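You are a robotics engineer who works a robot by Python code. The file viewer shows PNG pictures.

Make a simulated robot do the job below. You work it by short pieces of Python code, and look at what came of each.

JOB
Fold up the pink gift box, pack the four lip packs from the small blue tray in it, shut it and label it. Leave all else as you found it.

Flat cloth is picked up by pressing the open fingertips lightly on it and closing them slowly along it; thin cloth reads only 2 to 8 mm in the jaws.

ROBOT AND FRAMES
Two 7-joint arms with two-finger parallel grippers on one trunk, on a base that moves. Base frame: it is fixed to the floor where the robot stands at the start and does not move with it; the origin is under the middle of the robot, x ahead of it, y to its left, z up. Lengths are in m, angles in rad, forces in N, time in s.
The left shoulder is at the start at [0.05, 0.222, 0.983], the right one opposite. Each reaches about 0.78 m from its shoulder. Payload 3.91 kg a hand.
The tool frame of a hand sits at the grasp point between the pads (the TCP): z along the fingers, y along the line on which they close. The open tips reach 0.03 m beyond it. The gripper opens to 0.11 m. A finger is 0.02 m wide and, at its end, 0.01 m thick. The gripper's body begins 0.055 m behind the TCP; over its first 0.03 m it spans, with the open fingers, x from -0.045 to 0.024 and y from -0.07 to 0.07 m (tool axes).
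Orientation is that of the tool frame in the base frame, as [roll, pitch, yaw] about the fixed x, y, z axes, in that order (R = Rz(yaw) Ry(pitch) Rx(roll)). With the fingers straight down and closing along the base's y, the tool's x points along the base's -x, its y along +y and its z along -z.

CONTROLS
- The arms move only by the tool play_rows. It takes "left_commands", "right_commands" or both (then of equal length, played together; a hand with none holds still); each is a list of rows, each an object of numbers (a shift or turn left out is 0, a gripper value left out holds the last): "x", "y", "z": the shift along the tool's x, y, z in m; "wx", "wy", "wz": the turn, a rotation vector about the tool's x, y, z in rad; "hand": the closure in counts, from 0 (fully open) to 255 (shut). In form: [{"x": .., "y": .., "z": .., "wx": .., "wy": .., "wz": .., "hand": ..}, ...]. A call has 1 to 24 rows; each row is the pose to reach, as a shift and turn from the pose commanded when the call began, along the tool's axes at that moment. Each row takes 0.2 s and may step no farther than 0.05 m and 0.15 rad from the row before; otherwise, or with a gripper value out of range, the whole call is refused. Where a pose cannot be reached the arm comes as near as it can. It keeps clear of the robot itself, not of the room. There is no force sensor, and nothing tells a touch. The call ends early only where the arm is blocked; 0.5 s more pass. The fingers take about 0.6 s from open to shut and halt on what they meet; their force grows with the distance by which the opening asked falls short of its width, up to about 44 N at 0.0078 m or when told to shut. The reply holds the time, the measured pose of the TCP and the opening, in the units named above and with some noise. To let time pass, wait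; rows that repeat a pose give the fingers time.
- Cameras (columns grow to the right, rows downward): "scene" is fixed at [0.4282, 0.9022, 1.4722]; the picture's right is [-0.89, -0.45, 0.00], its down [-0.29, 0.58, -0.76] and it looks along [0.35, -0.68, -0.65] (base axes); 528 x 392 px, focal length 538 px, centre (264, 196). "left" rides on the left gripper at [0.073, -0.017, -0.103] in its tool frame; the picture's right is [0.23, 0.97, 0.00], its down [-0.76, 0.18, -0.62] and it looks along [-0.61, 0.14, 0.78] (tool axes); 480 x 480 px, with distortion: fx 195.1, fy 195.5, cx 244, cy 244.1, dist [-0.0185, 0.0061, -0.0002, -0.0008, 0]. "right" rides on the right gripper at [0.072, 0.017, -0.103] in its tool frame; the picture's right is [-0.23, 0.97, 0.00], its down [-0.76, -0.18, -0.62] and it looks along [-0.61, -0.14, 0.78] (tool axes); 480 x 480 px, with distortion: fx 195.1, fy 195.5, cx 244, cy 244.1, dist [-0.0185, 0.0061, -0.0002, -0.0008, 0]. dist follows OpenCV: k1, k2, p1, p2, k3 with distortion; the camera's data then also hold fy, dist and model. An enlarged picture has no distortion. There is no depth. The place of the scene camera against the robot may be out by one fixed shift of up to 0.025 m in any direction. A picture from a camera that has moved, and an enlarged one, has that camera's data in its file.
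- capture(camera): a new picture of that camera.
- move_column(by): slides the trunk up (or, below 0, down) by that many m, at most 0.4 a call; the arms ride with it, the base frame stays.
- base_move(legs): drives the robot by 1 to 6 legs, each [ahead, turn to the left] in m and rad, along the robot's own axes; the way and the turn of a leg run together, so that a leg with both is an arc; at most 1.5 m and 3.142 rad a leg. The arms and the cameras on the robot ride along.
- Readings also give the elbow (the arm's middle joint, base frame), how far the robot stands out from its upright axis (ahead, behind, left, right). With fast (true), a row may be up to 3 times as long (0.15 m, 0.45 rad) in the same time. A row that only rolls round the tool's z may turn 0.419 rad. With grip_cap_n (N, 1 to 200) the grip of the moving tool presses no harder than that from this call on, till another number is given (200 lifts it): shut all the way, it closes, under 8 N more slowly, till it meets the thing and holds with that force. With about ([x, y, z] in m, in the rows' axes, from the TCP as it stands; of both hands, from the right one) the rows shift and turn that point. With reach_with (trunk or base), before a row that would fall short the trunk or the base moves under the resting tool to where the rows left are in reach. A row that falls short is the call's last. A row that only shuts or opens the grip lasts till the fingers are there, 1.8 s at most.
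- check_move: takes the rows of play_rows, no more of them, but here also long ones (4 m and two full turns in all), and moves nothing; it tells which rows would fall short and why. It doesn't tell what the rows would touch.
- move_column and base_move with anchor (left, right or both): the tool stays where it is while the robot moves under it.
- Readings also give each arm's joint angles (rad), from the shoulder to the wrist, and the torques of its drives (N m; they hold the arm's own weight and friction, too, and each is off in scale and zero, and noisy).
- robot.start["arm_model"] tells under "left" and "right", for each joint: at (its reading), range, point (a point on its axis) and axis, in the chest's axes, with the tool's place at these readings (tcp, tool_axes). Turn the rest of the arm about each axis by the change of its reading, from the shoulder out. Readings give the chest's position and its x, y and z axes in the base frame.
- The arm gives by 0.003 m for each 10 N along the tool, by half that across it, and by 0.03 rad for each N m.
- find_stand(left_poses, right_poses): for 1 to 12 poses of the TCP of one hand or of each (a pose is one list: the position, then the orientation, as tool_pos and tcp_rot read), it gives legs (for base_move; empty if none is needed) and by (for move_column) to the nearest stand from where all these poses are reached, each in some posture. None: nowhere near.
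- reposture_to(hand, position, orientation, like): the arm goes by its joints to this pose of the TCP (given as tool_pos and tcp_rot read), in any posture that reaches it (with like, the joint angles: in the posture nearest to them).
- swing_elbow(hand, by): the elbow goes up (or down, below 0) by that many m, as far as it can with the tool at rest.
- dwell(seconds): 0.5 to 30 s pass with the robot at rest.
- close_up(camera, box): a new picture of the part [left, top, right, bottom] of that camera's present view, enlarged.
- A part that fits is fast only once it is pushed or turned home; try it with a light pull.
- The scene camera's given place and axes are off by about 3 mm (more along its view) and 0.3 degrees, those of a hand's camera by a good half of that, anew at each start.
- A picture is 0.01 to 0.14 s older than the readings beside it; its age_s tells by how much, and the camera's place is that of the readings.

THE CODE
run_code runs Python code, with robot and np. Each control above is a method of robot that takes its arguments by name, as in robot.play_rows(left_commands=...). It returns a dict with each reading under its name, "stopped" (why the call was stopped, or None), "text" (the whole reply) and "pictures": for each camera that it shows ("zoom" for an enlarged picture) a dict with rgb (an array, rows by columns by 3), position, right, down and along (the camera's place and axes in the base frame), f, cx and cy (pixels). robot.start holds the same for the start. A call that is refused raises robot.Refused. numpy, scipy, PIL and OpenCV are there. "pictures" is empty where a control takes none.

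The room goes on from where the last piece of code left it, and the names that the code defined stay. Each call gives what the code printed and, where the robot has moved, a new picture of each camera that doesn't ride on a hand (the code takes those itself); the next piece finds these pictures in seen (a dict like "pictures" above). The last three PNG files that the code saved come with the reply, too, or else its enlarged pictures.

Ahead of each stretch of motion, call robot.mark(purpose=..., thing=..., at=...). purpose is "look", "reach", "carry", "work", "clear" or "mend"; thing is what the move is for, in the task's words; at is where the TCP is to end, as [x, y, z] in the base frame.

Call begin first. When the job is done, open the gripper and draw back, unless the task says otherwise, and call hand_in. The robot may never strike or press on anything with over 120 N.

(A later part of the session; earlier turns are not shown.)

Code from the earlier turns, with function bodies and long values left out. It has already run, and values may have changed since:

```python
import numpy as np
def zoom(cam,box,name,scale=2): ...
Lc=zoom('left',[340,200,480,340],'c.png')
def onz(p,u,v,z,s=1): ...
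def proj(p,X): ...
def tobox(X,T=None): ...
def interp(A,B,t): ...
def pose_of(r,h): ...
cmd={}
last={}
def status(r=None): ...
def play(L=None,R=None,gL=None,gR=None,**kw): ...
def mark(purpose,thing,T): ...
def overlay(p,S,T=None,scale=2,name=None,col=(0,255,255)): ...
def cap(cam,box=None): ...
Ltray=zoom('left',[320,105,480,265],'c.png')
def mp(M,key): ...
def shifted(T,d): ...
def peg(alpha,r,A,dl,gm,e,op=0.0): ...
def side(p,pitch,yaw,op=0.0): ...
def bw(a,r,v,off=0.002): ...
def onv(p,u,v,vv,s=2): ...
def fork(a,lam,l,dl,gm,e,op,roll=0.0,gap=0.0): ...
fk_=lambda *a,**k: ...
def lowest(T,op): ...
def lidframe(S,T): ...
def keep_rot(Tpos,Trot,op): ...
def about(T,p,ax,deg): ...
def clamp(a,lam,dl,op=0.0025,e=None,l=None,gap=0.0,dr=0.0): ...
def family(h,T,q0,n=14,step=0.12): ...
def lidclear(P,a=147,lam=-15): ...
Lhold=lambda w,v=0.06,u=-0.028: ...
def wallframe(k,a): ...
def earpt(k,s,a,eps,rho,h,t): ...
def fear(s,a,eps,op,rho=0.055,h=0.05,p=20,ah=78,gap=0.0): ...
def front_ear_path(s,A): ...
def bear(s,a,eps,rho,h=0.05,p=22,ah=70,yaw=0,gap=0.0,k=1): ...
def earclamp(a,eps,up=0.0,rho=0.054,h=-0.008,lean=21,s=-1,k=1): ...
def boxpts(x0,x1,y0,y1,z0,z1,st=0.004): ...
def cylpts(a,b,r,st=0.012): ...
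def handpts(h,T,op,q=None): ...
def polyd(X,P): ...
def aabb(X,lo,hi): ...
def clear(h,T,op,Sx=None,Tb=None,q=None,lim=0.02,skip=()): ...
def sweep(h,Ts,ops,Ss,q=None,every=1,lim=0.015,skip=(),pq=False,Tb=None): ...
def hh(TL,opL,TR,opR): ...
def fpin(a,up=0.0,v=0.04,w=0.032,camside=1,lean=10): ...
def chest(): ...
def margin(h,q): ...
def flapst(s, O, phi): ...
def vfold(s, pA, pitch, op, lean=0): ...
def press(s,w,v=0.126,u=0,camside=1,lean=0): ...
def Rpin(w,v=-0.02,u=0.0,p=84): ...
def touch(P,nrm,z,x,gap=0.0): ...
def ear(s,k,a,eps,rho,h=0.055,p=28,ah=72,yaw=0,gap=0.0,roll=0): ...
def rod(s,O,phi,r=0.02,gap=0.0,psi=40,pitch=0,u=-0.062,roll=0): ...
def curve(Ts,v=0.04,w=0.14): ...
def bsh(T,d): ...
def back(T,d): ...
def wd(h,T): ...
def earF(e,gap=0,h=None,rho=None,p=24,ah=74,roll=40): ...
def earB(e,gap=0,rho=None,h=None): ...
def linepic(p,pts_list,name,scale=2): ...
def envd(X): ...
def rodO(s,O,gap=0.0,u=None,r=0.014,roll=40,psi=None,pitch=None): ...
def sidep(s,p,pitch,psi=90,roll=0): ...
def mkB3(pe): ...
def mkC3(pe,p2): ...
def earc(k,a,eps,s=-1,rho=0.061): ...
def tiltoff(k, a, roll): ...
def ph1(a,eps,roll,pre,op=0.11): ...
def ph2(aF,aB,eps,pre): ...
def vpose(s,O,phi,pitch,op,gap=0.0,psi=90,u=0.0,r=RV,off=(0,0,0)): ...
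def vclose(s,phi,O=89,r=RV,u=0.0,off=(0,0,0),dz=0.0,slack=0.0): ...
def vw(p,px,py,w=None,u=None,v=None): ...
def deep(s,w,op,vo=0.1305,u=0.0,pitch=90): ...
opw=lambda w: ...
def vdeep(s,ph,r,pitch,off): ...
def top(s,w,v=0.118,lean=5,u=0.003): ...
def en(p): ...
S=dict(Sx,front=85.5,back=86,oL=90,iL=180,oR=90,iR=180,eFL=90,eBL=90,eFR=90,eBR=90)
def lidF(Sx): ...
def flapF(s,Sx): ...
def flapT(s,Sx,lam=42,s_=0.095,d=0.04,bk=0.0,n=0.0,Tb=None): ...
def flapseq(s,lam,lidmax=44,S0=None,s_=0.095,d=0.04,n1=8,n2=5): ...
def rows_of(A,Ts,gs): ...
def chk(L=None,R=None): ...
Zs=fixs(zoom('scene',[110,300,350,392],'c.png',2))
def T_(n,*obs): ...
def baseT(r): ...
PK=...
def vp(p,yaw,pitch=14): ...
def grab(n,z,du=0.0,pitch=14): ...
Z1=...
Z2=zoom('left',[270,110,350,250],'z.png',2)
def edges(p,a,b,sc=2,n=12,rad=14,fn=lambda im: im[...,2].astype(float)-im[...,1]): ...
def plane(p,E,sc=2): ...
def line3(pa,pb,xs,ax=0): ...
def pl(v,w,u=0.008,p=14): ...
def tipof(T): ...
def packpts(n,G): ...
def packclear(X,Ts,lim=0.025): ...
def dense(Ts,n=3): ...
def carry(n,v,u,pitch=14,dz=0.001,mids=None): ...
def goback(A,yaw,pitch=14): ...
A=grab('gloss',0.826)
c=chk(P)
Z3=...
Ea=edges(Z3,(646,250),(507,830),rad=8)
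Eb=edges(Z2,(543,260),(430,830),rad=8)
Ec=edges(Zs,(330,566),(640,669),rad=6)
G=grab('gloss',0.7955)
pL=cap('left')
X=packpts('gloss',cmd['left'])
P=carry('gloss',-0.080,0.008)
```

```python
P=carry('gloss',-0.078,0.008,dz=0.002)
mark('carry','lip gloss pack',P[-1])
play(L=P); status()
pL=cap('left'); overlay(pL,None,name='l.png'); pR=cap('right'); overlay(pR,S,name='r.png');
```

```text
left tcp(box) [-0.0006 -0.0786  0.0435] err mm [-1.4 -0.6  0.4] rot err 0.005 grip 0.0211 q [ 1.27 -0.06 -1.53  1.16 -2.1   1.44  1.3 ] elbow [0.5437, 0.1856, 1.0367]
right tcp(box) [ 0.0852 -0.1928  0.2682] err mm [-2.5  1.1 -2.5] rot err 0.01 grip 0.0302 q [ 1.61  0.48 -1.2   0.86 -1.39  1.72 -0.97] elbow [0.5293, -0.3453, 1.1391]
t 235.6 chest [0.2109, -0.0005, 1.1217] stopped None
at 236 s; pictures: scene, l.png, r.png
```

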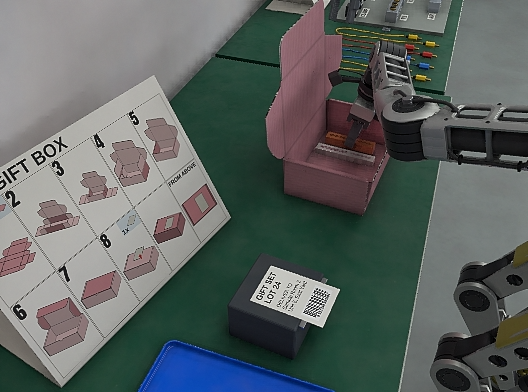

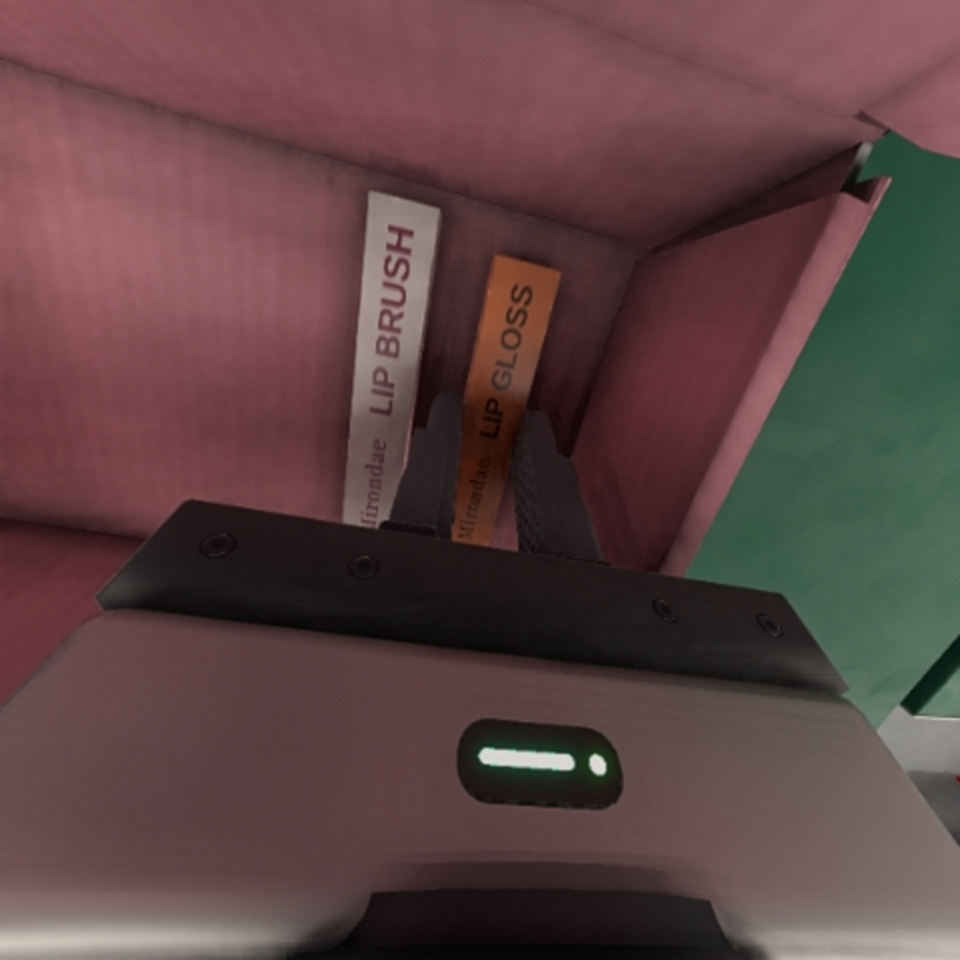

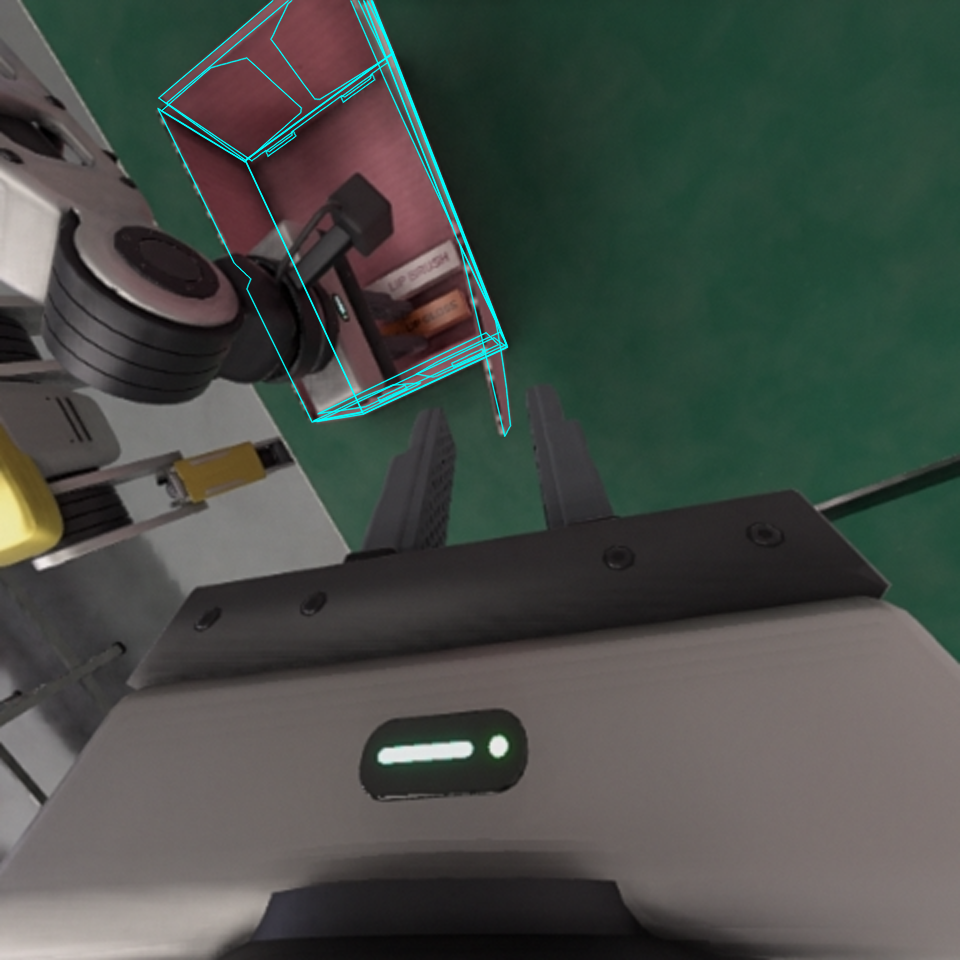

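```python
A=grab('tint',0.835)
P=goback(A,39); sweep('left',P,0.034,S,lim=0.02); c=chk(P); print(c)
if 'every row' in c and len(P)<=24:
    mark('reach','lip tint pack',A)
    play(L=P,gL={0:0.029,7:0.042}); status()
    pL=cap('left'); Z4=zoom('left',[50,40,350,340],'z.png',2); pR=cap('right'); overlay(pR,S,name='r.png')
```

```text
left 21 rows; q min [ 1.29 -0.06 -1.74  1.16 -2.08  1.14  0.71] max [ 1.58  1.7  -1.52  1.97 -1.75  1.54  1.38] end [ 1.5   1.65 -1.74  1.64 -1.75  1.14  0.73]
    {'body:eFR': (np.float64(11.0), 0), 'body:iR': (np.float64(7.3), 0), 'body:oR': (np.float64(7.1), 0), 'cam:lid': (np.float64(15.4), 0), 'f+:eBR': (np.float64(10.5), 0), 'f+:eFR': (np.float64(10.0), 0), 'f+:floor': (np.float64(11.6), 0), 'f+:iR': (np.float64(7.0), 0), 'f+:oR': (np.float64(12.5), 0), 'f+:table': (np.float64(13.6), 0), 'f-:floor': (np.float64(11.6), 0), 'f-:table': (np.float64(13.6), 0)}
every row is in reach
left tcp(box) [-0.0985  0.5758  0.0829] err mm [-1.9 -1.4  1.8] rot err 0.005 grip 0.0422 q [ 1.07  1.66 -1.35  1.65 -1.72  1.1   0.74] elbow [0.2572, 0.519, 1.1267]
right tcp(box) [ 0.0851 -0.1929  0.2683] err mm [-2.6  1.  -2.4] rot err 0.01 grip 0.0302 q [ 1.61  0.48 -1.2   0.86 -1.39  1.72 -0.97] elbow [0.5293, -0.3453, 1.1391]
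t 240.5 chest [0.2108, -0.0006, 1.1217] stopped None
at 240 s; pictures: scene, z.png, r.png
```

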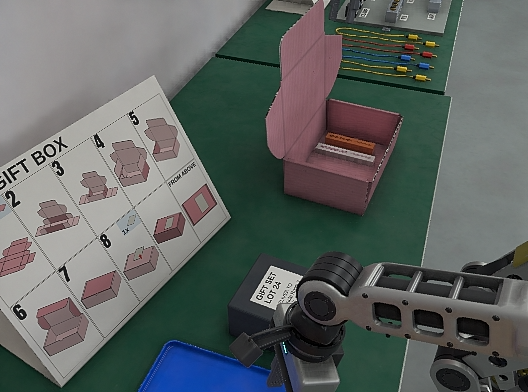

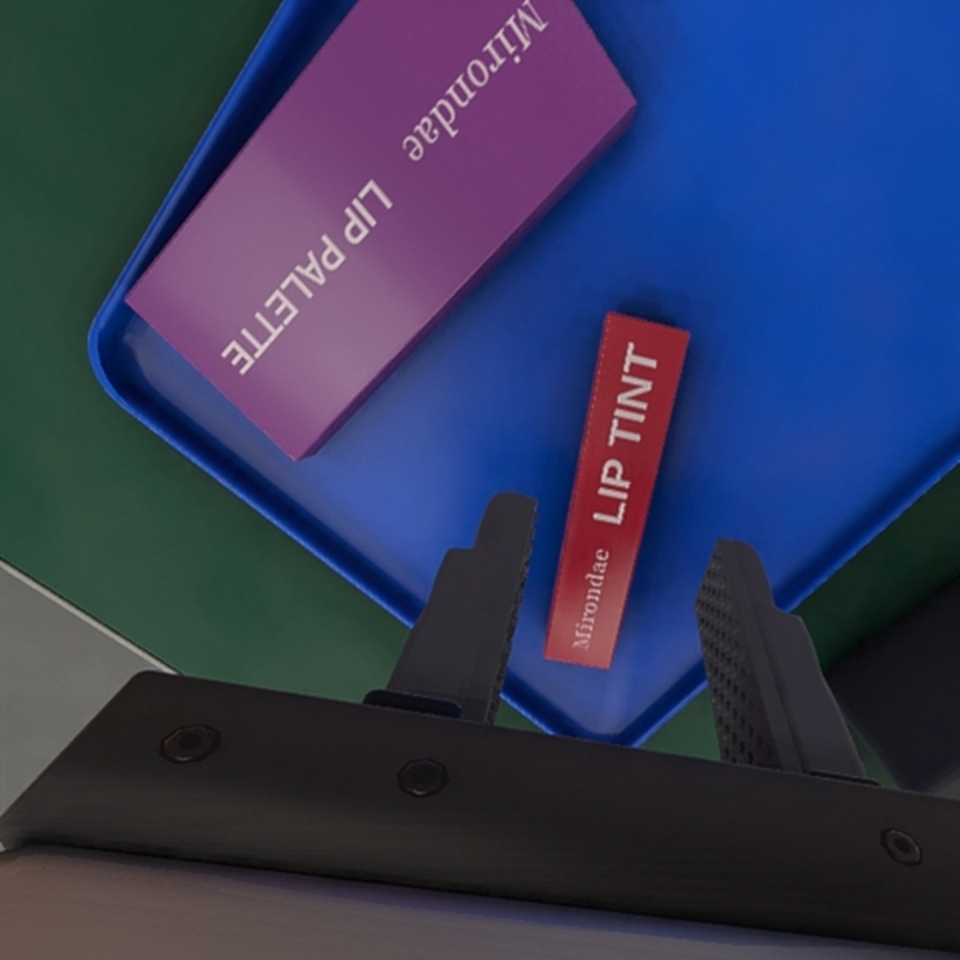

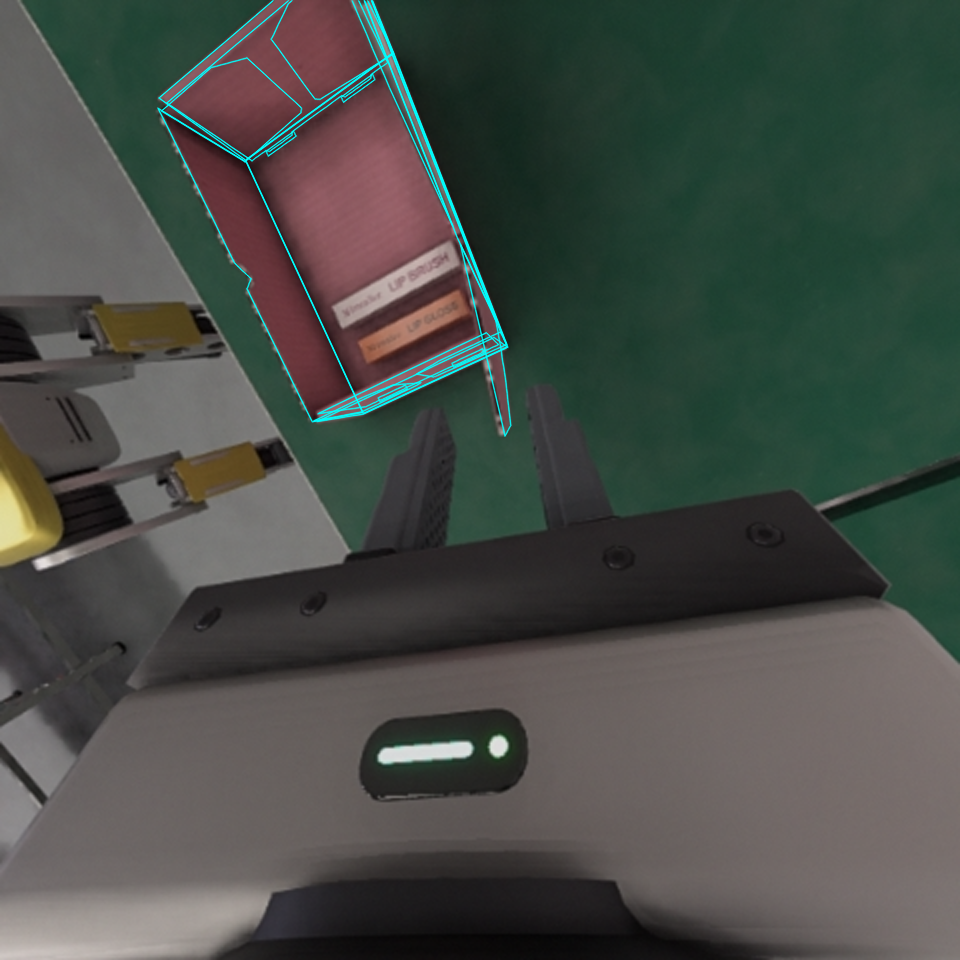

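```python
Tc=[T_('t far L',(Z4,608,312),(Ltray,726,487),(Lc,606,513)),T_('t far R',(Z4,690,333),(Ltray,664,510),(Lc,534,532)),
T_('t near R',(Z4,609,669),(Ltray,690,260),(Lc,553,326)),T_('t near L',(Z4,544,658),(Ltray,766,231),(Lc,636,303))]
T_('p far R',(Z4,636,103),(Ltray,707,574),(Lc,591,575));T_('p near R',(Z4,296,460),(Lc,914,305));T_('p near R bottom',(Z4,313,457),(Lc,872,281))
def rect(C):
    C=np.array(C); a=(C[0]+C[1]-C[2]-C[3])/2; b=(C[0]+C[3]-C[1]-C[2])/2
    print('centre',np.round(C.mean(0),4),'yaw',round(np.degrees(np.arctan2(a[1],a[0])),1),'L',round(np.linalg.norm(a),4),'W',round(np.linalg.norm(b),4))
rect(Tc); rect([onz(Z4,u,v,0.8025,2) for u,v in ((608,312),(690,333),(609,669),(544,658))])
print('palette',np.round([onz(Z4,u,v,0.798,2) for u,v in ((636,103),(296,460),(125,299),(356,0))],4))
print('rim inner',np.round([onz(Z4,u,v,0.792,2) for u,v in ((112,305),(290,0))],4),'outer',np.round([onz(Z4,u,v,0.792,2) for u,v in ((99,305),(277,0))],4))
```

```text
t far L [0.6109 0.6165 0.8005] [1.3 1.1 0.4]
t far R [0.6242 0.5996 0.8012] [0.6 0.7 0.2]
t near R [0.5469 0.5359 0.8008] [1.4 1.5 0.1]
t near L [0.5336 0.5526 0.8013] [1.7 1.4 0.4]
p far R [0.6439 0.647  0.7945] [1.2 1.2 0.5]
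p near R [0.5179 0.6423 0.7954] [1. 1.]
p near R bottom [0.518  0.6414 0.7835] [1.6 1.6]
centre [0.5789 0.5762 0.801 ] yaw 39.5 L 0.1002 W 0.0214
centre [0.5778 0.5766 0.8025] yaw 39.3 L 0.0999 W 0.0217
palette [[0.6419 0.6464 0.798 ]
 [0.518  0.6423 0.798 ]
 [0.516  0.6938 0.798 ]
 [0.6038 0.6972 0.798 ]]
rim inner [[0.5096 0.6976 0.792 ]
 [0.5924 0.7088 0.792 ]] outer [[0.5071 0.6996 0.792 ]
 [0.5901 0.7105 0.792 ]]
at 240 s; pictures: none, as the robot has not moved
```

```python
PK['tint'].update(c=[0.5787,0.5765],yaw=39.4,H=0.018); PK['palette'].update(c=[0.580,0.6705],yaw=2.0,W=0.052,H=0.012,L=0.126)
G=grab('tint',0.7893)
P=[interp(cmd['left'],G,t) for t in (0.55,0.9,1)]+[G]
print({k:round(d*1000) for k,d in clear('left',G,0.042,None,None,None,0.03).items()})
mark('reach','lip tint pack',G)
play(L=P,gL={3:0.0}); status()
pL=cap('left'); overlay(pL,None,name='l.png'); pLt=pL
X=packpts('tint',cmd['left'])
P=carry('tint',0.002,0.008); sweep('left',P,0.032,S,lim=0.02); packclear(X,dense([cmd['left']]+P)); print(chk(P))
```

```text
{'f+:table': 6, 'f-:table': 6, 'body:printer': 24}
left tcp(box) [-0.0989  0.5771  0.0365] err mm [-2.1 -0.7  1.1] rot err 0.003 grip 0.0214 q [ 0.99  1.61 -1.41  1.6  -1.74  0.97  0.77] elbow [0.269, 0.5182, 1.119]
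right tcp(box) [ 0.0852 -0.1929  0.2682] err mm [-2.5  1.  -2.5] rot err 0.01 grip 0.0302 q [ 1.61  0.48 -1.2   0.86 -1.39  1.72 -0.97] elbow [0.5293, -0.3453, 1.1391]
t 243.4 chest [0.2109, -0.0005, 1.1217] stopped None
left 20 rows; q min [ 1.02  0.21 -1.67  1.44 -2.01  1.03  0.65] max [ 1.5   1.69 -1.17  1.95 -1.7   1.59  1.36] end [ 1.35  0.21 -1.67  1.44 -2.01  1.34  1.36]
    {'cam:lid': (np.float64(14.8), 19), 'f+:floor': (np.float64(4.4), 19), 'f+:table': (np.float64(6.4), 19), 'f-:floor': (np.float64(4.4), 19), 'f-:table': (np.float64(6.4), 19)}
pack {}
every row is in reach
at 243 s; pictures: scene, l.png
```

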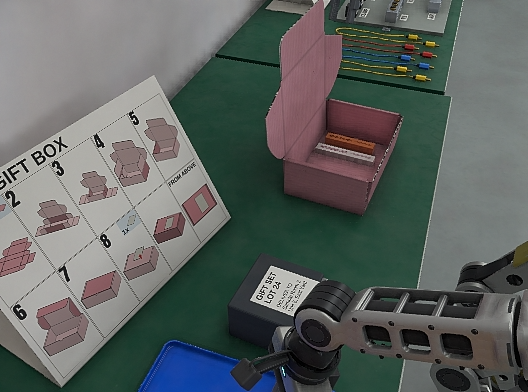

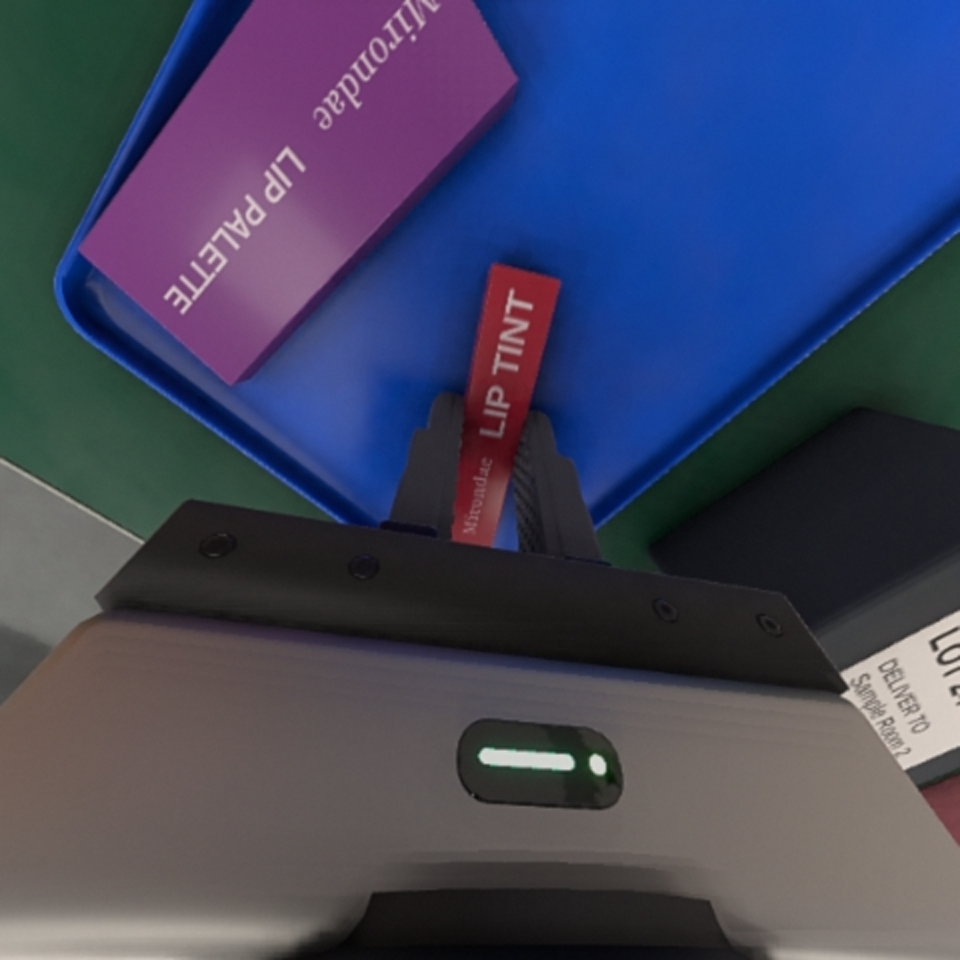

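```python
P=carry('tint',0.0005,0.008,dz=0.0015)
mark('carry','lip tint pack',P[-1])
play(L=P); status()
pL=cap('left'); overlay(pL,None,name='l.png'); pR=cap('right'); overlay(pR,S,name='r.png');
```

```text
left tcp(box) [-0.0025  0.      0.0367] err mm [-3.2 -0.5  0.3] rot err 0.002 grip 0.0214 q [ 1.24  0.21 -1.52  1.44 -2.13  1.45  1.31] elbow [0.5407, 0.2608, 1.0274]
right tcp(box) [ 0.0853 -0.1929  0.2682] err mm [-2.4  1.  -2.5] rot err 0.01 grip 0.0302 q [ 1.61  0.48 -1.2   0.86 -1.39  1.72 -0.97] elbow [0.5293, -0.3453, 1.1391]
t 247.9 chest [0.2109, -0.0005, 1.1219] stopped None
at 248 s; pictures: scene, l.png, r.png
```

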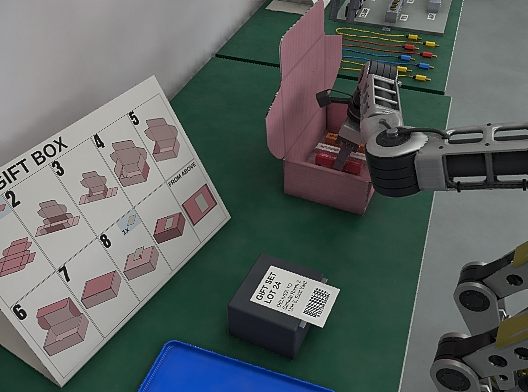

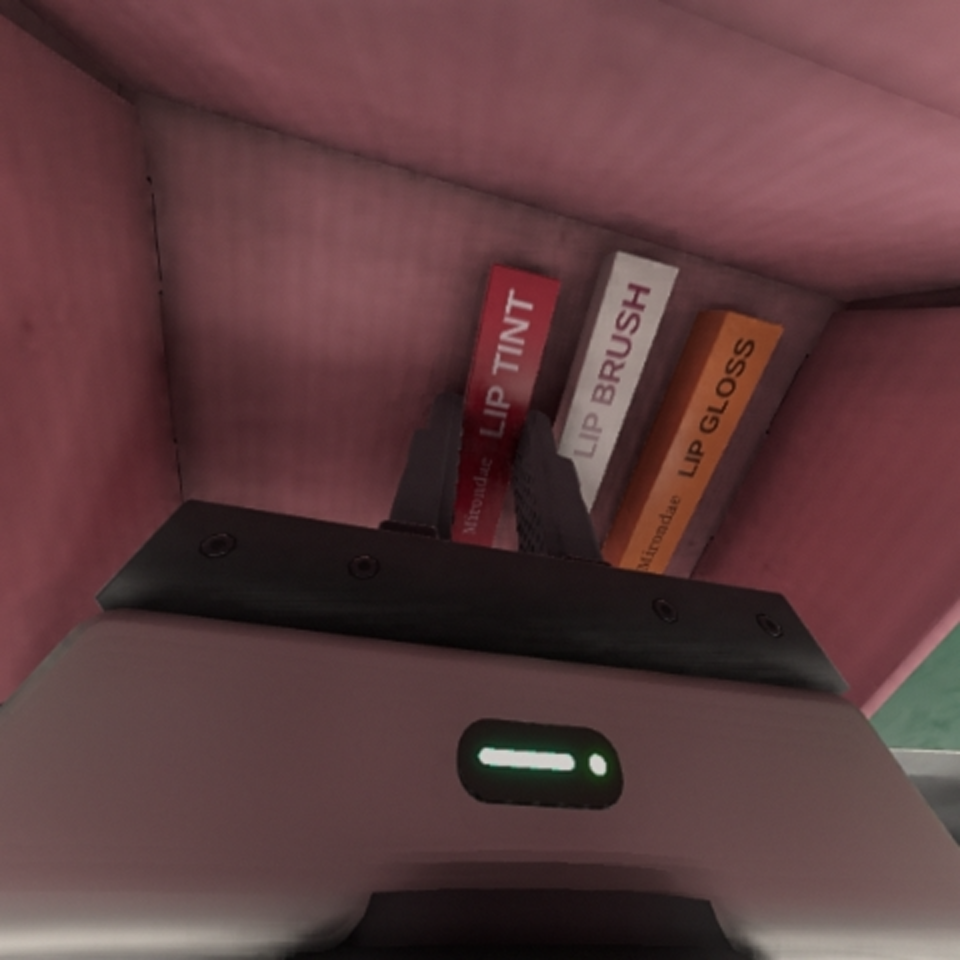

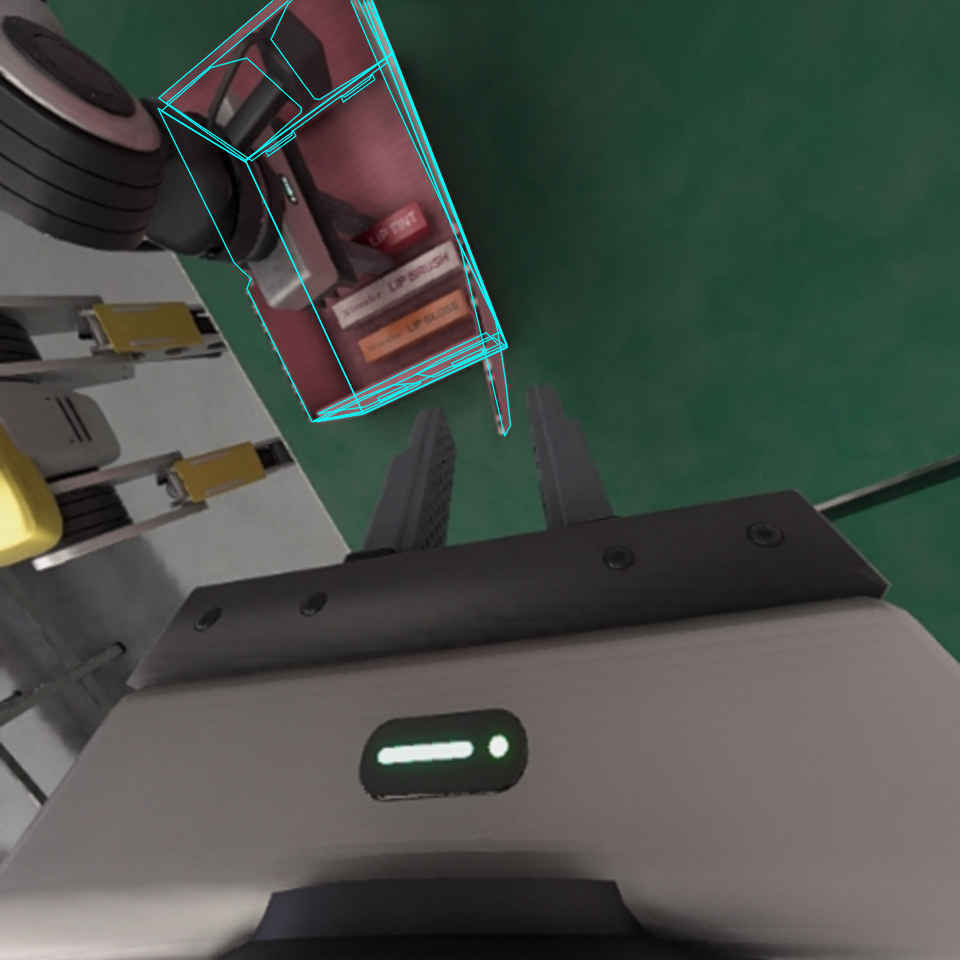

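```python
A=grab('palette',0.822,du=0.012,pitch=18)
c0=cmd['left']; u,v,w=tobox(tipof(c0)); t=tipof(A)
W=[c0,pl(v,w+0.03,u-0.001),pl(v+0.02,0.095,u-0.006),pl(0.17,0.117,-0.008),vp([0.63,0.44,0.895],2.5,16),vp([t[0],t[1]-0.05,0.865],2,18),A]
P=[c0]+curve(W,[0.03,0.042,0.047,0.047,0.046,0.035],0.14)
sweep('left',P,0.034,S,lim=0.02); c=chk(P); print(c)
if 'every row' in c and len(P)<=24:
    mark('reach','lip palette pack',A)
    play(L=P,gL={0:0.028,7:0.072}); status()
    pL=cap('left'); Z5=zoom('left',[120,70,360,310],'z.png',2); pR=cap('right'); overlay(pR,S,name='r.png')
```

```text
left 21 rows; q min [ 1.26  0.21 -1.74  1.05 -2.11  0.99 -0.54] max [ 1.54  1.68 -1.51  2.   -1.23  1.54  1.35] end [ 1.4   1.54 -1.74  1.05 -1.23  0.99 -0.54]
    {'cam:lid': (np.float64(14.9), 0), 'f+:floor': (np.float64(4.9), 0), 'f+:table': (np.float64(6.9), 0), 'f-:floor': (np.float64(4.9), 0), 'f-:table': (np.float64(6.9), 0)}
every row is in reach
left tcp(box) [-0.0844  0.6784  0.0658] err mm [-2.4  2.6 -1.7] rot err 0.001 grip 0.0717 q [ 1.02  1.54 -1.35  1.06 -1.25  1.   -0.54] elbow [0.2875, 0.5202, 1.1088]
right tcp(box) [ 0.0852 -0.1929  0.2683] err mm [-2.5  1.  -2.4] rot err 0.01 grip 0.0302 q [ 1.61  0.48 -1.2   0.86 -1.39  1.72 -0.97] elbow [0.5293, -0.3453, 1.1391]
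t 252.8 chest [0.2109, -0.0005, 1.1219] stopped None
at 253 s; pictures: scene, z.png, r.png
```

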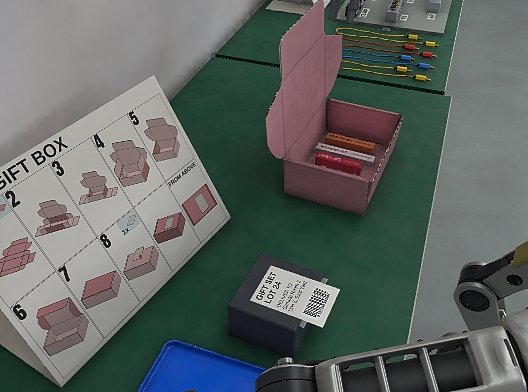

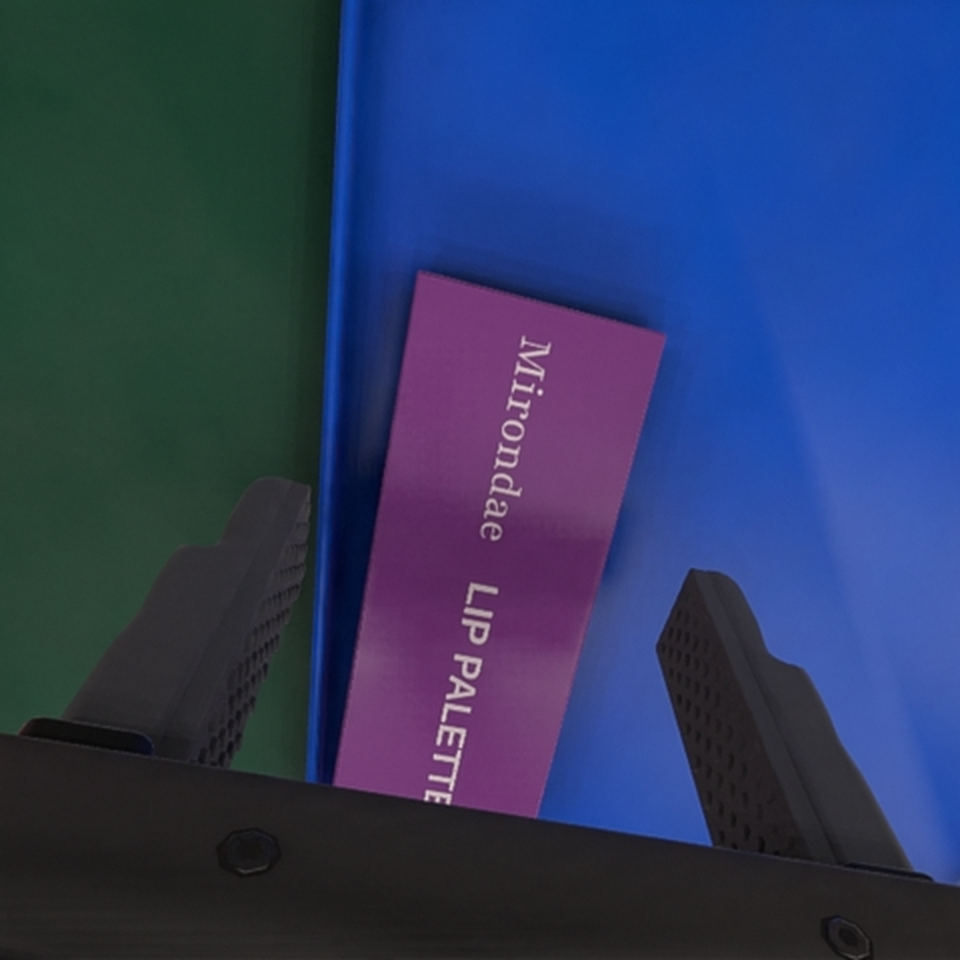

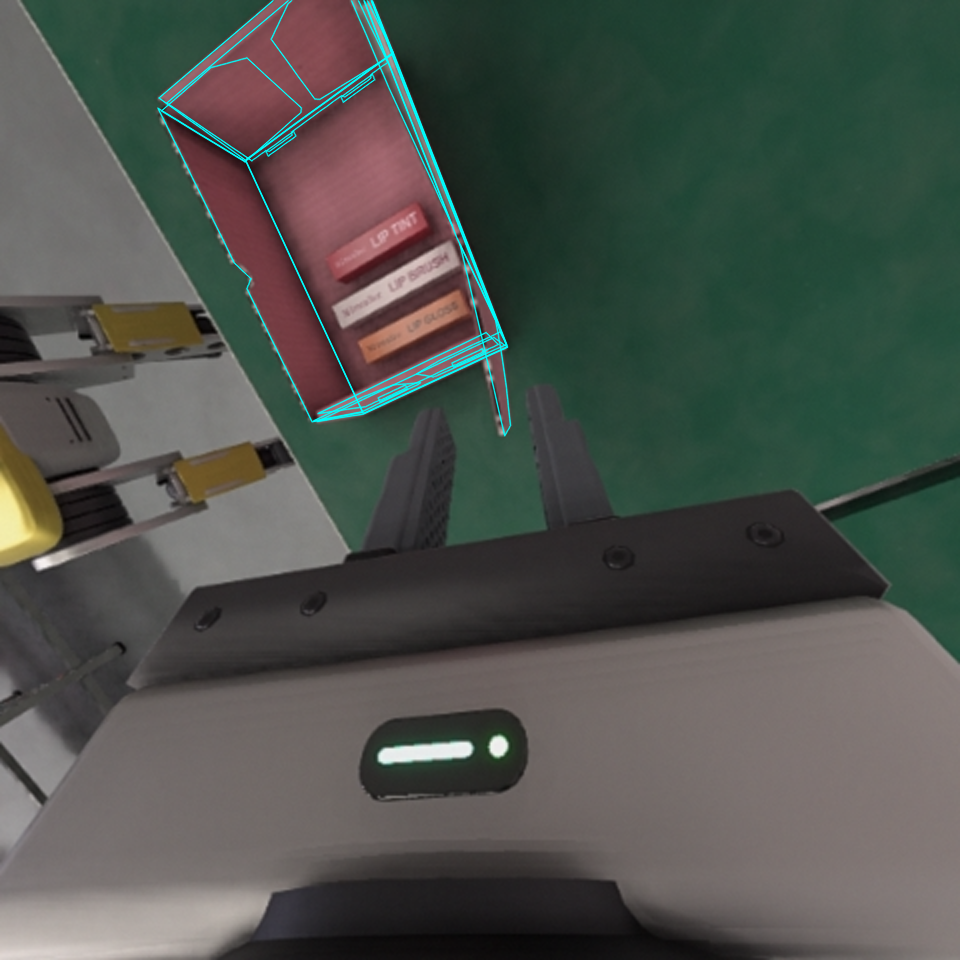

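```python
a=T_('p far R',(Z5,666,336),(Z4,636,103),(pLt,518,78),(Ltray,707,574),(Lc,591,575)); b=T_('p far L',(Z5,419,270),(Z1,148,608),(Ltray,817,597),(Lc,717,595))
pur=lambda im: im[...,0].astype(float)
E5=edges(Z5,(415,290),(336,780),rad=8,fn=pur); E4=edges(Z4,(135,286),(345,14),rad=8,fn=pur)
print('left top edge',line3(plane(Z5,E5),plane(Z4,E4),[0.56,0.59,0.62]))
R5=edges(Z5,(341,20),(308,760),rad=8); R4=edges(Z4,(99,305),(270,12),rad=8)
print('rim outer',line3(plane(Z5,R5),plane(Z4,R4),[0.56,0.59,0.62]))
for z in (0.795,0.797):
    print(z,'L',np.round([onz(Z5,*e,z,2) for e in E5[[0,5,8,-1]]],4).tolist(),'R',np.round([onz(Z5,*e,z,2) for e in ((666,336),(601,580),(539,815))],4).tolist())
print('rim in',np.round([onz(Z5,*e,0.792,2) for e in ((343,300),(332,520),(321,700))],4).tolist(),'out',np.round([onz(Z5,*e,0.792,2) for e in R5[[4,7,10]]],4).tolist())
# where the camera sees the fingertips against the model
Tm=pose_of(last['r'],'left'); g=last['r']['left_grip_width']
for y in (-g/2-0.01,-g/2,g/2,g/2+0.01): print(y,np.round((proj(Z5,np.array([Tm[:3,3]+Tm[:3,:3]@[x,y,0.03] for x in (-0.01,0.01)]))+0.5)*2-0.5).tolist())
Z6=zoom('left',[180,160,240,260],'z.png',2)
```

```text
p far R [0.6431 0.6469 0.7951] [1.6 0.5 2.  2.1 0.6]
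p far L [0.6408 0.6973 0.7974] [0.9 2.  2.  0.9]
left top edge [[0.56   0.6953 0.7985]
 [0.59   0.6964 0.7983]
 [0.62   0.6975 0.7981]]
rim outer [[0.56   0.7059 0.7917]
 [0.59   0.7098 0.7915]
 [0.62   0.7136 0.7914]]
0.795 L [[0.6367, 0.6982, 0.795], [0.592, 0.6966, 0.795], [0.5606, 0.6954, 0.795], [0.5252, 0.6943, 0.795]] R [[0.6419, 0.6457, 0.795], [0.5893, 0.6436, 0.795], [0.5265, 0.641, 0.795]]
0.797 L [[0.6365, 0.6981, 0.797], [0.5922, 0.6966, 0.797], [0.5613, 0.6954, 0.797], [0.5262, 0.6942, 0.797]] R [[0.6416, 0.6462, 0.797], [0.5897, 0.6442, 0.797], [0.5275, 0.6415, 0.797]]
rim in [[0.6315, 0.7119, 0.792], [0.5874, 0.7062, 0.792], [0.5443, 0.7011, 0.792]] out [[0.6327, 0.7152, 0.792], [0.593, 0.7101, 0.792], [0.5455, 0.7041, 0.792]]
-0.04585 [[242.0, 569.0], [245.0, 472.0]]
-0.03585 [[294.0, 579.0], [301.0, 485.0]]
0.03585 [[639.0, 647.0], [674.0, 565.0]]
0.04585 [[684.0, 656.0], [722.0, 575.0]]
at 253 s; pictures: z.png
```

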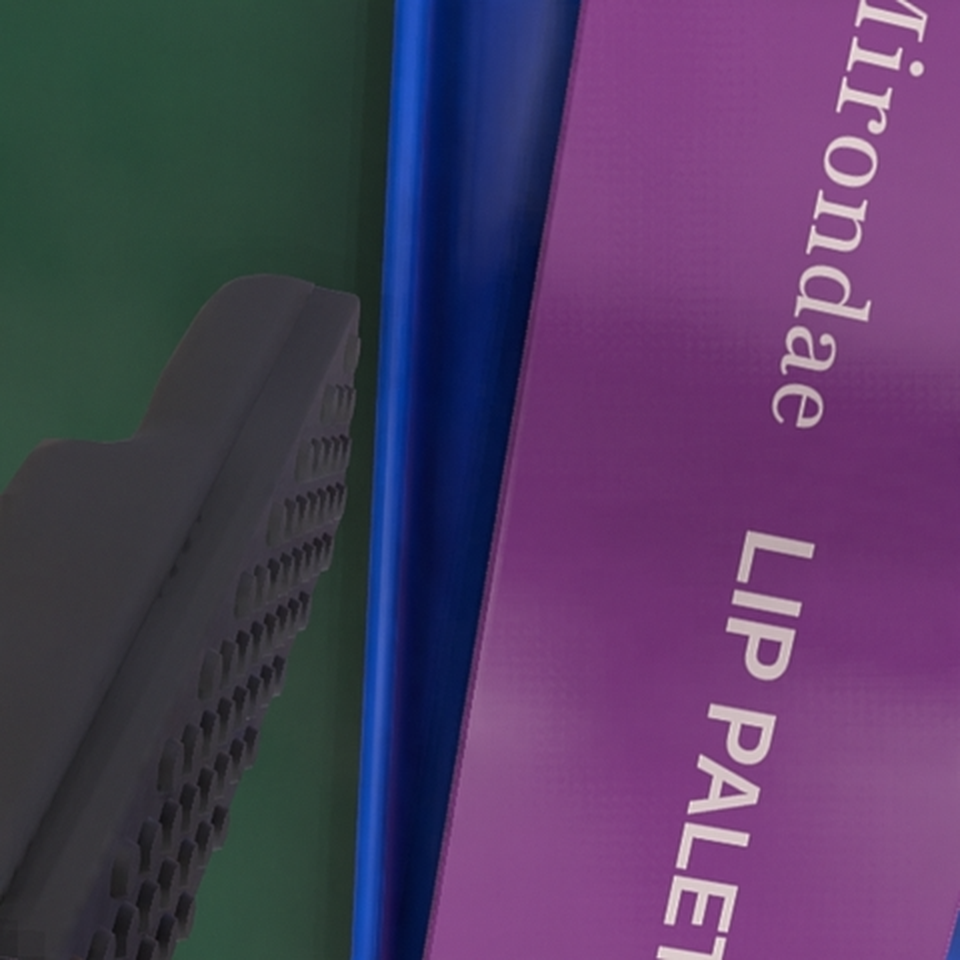

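```python
PK['palette'].update(c=[0.579,0.6700],yaw=2.1,W=0.052,H=0.014,L=0.126)
q=lambda y,z: vp([0.592,y,z],2.1,18)
P=[q(0.672,0.810),q(0.672,0.799),q(0.6705,0.7957),q(0.663,0.7952),q(0.6605,0.792),q(0.660,0.7895)]
G=P[-1]; P+=[G]
mark('reach','lip palette pack',G)
play(L=P,gL={0:0.062,6:0.0}); status()
pL=cap('left'); overlay(pL,None,name='l.png'); Z7=zoom('left',[120,70,360,310],'z.png',2)
```

```text
left tcp(box) [-0.0832  0.6646  0.0351] err mm [-0.7 -0.3  0.1] rot err 0.001 grip 0.0511 q [ 0.96  1.52 -1.38  1.08 -1.23  0.9  -0.52] elbow [0.294, 0.5188, 1.1011]
right tcp(box) [ 0.0852 -0.1929  0.2682] err mm [-2.5  1.  -2.5] rot err 0.01 grip 0.0302 q [ 1.61  0.48 -1.2   0.86 -1.39  1.72 -0.97] elbow [0.5293, -0.3453, 1.1391]
t 255.3 chest [0.2109, -0.0005, 1.1219] stopped None
at 255 s; pictures: scene, l.png, z.png
```

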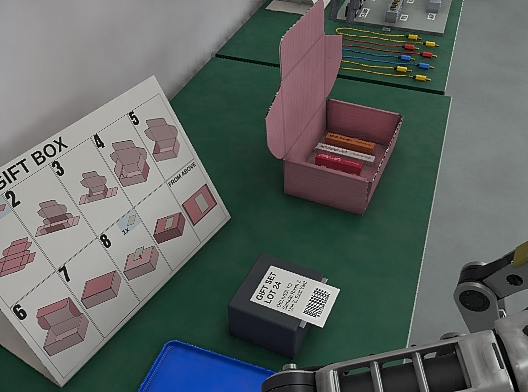

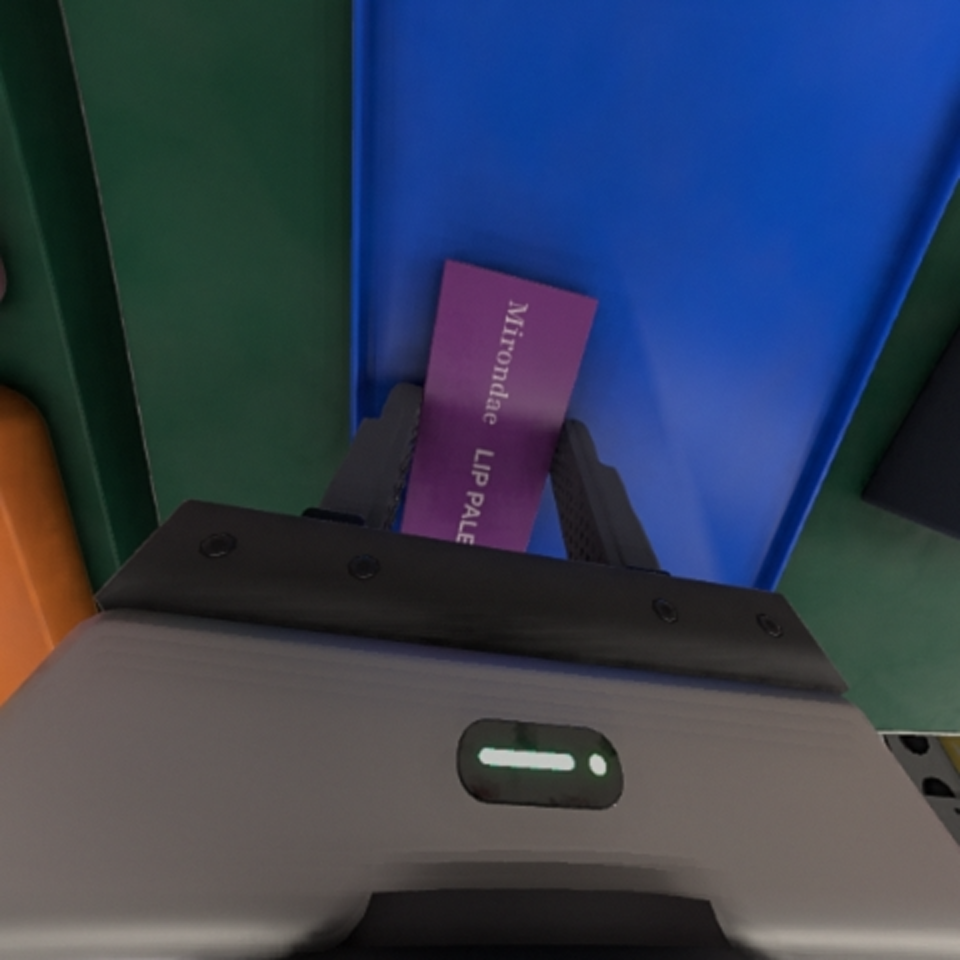

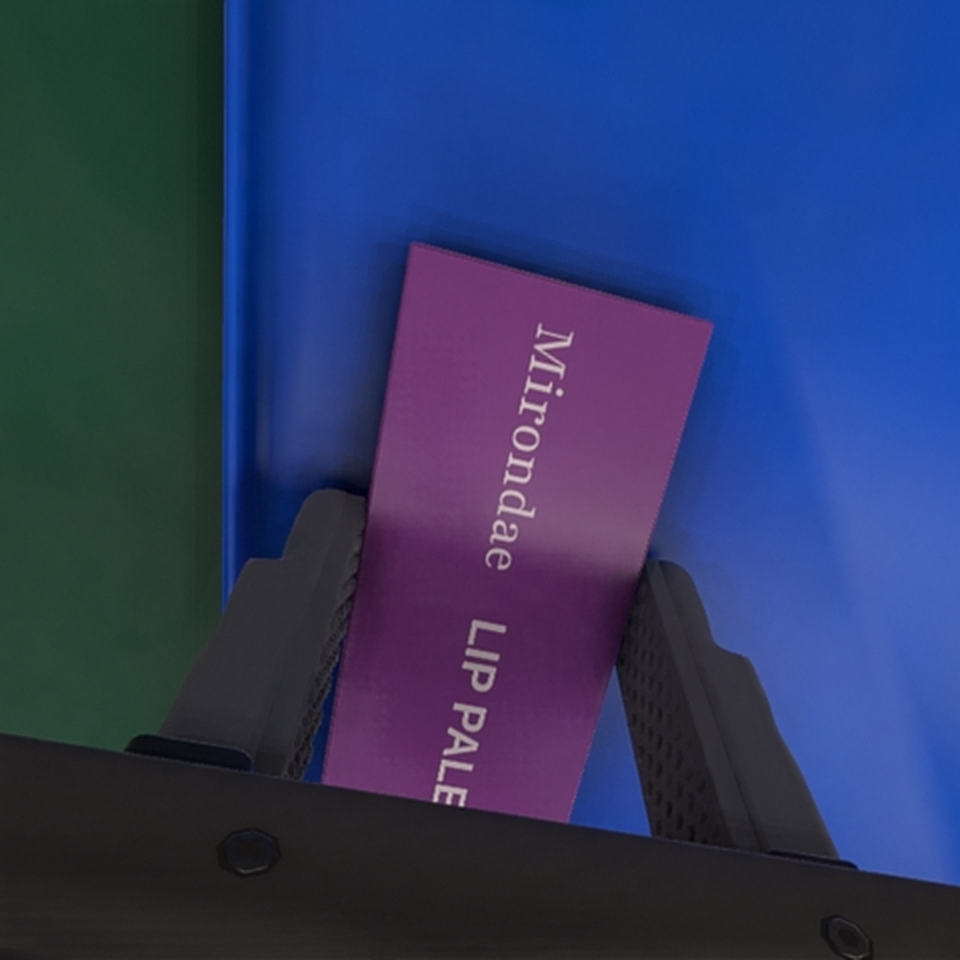

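```python
print(np.round([onz(Z7,*e,0.7975,2) for e in ((412,242),(713,323))],4))
PK['palette'].update(c=[0.5785,0.6595])
X=packpts('palette',cmd['left'])
c0=cmd['left']; t=tipof(c0); h=t[2]-0.7835; v=0.053; u=0.020; p=18
W=[c0,shifted(c0,[0.001,-0.002,0.02]),vp([t[0]+0.006,t[1]-0.04,t[2]+0.06],2.1,p),vp([0.645,0.49,0.895+h],2.5,p),
   pl(0.18,0.117+h,0.008,p),pl(v+0.014,0.104+h,0.013,p),pl(v+0.001,0.055+h,u-0.002,p),pl(v,h+0.009,u,p)]
P=curve(W,[0.025,0.04,0.047,0.047,0.045,0.04,0.03],0.14)+[pl(v,h+0.0015,u,p)]
sweep('left',P,0.058,S,lim=0.02); packclear(X,dense([cmd['left']]+P)); c=chk(P); print(c)
```

```text
[[0.64   0.6853 0.7975]
 [0.6417 0.6341 0.7975]]
left 20 rows; q min [ 1.    0.38 -1.64  1.12 -2.12  0.96 -0.48] max [ 1.43  1.64 -1.16  1.96 -1.27  1.59  1.35] end [ 1.32  0.38 -1.64  1.58 -2.12  1.33  1.35]
    {'body:eFL': (np.float64(11.6), 19), 'body:iL': (np.float64(8.0), 19), 'body:oL': (np.float64(13.5), 19), 'cam:lid': (np.float64(13.1), 19), 'f+:floor': (np.float64(4.4), 19), 'f+:table': (np.float64(6.4), 19), 'f-:floor': (np.float64(4.4), 19), 'f-:iL': (np.float64(19.7), 17), 'f-:table': (np.float64(6.4), 19)}
pack {'back': (14, 56), 'lid': (22, 50)}
every row is in reach
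at 255 s; pictures: scene
```

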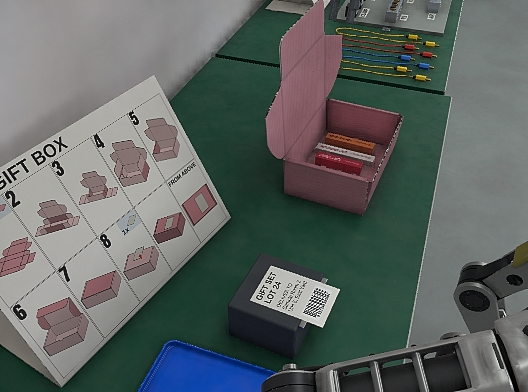

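```python
mark('carry','lip palette pack',P[-1])
play(L=P); status()
pL=cap('left'); overlay(pL,S,name='l.png'); pR=cap('right'); overlay(pR,S,name='r.png');
```

```text
left tcp(box) [0.0091 0.0542 0.0358] err mm [-1.6  1.2 -0.2] rot err 0.003 grip 0.0516 q [ 1.15  0.37 -1.42  1.58 -2.26  1.47  1.25] elbow [0.5234, 0.3133, 1.0055]
right tcp(box) [ 0.0852 -0.1929  0.2682] err mm [-2.5  1.  -2.5] rot err 0.01 grip 0.0302 q [ 1.61  0.48 -1.2   0.86 -1.38  1.72 -0.97] elbow [0.5336, -0.342, 1.1385]
t 259.8 chest [0.2101, -0.0008, 1.1212] stopped None
at 260 s; pictures: scene, l.png, r.png
```

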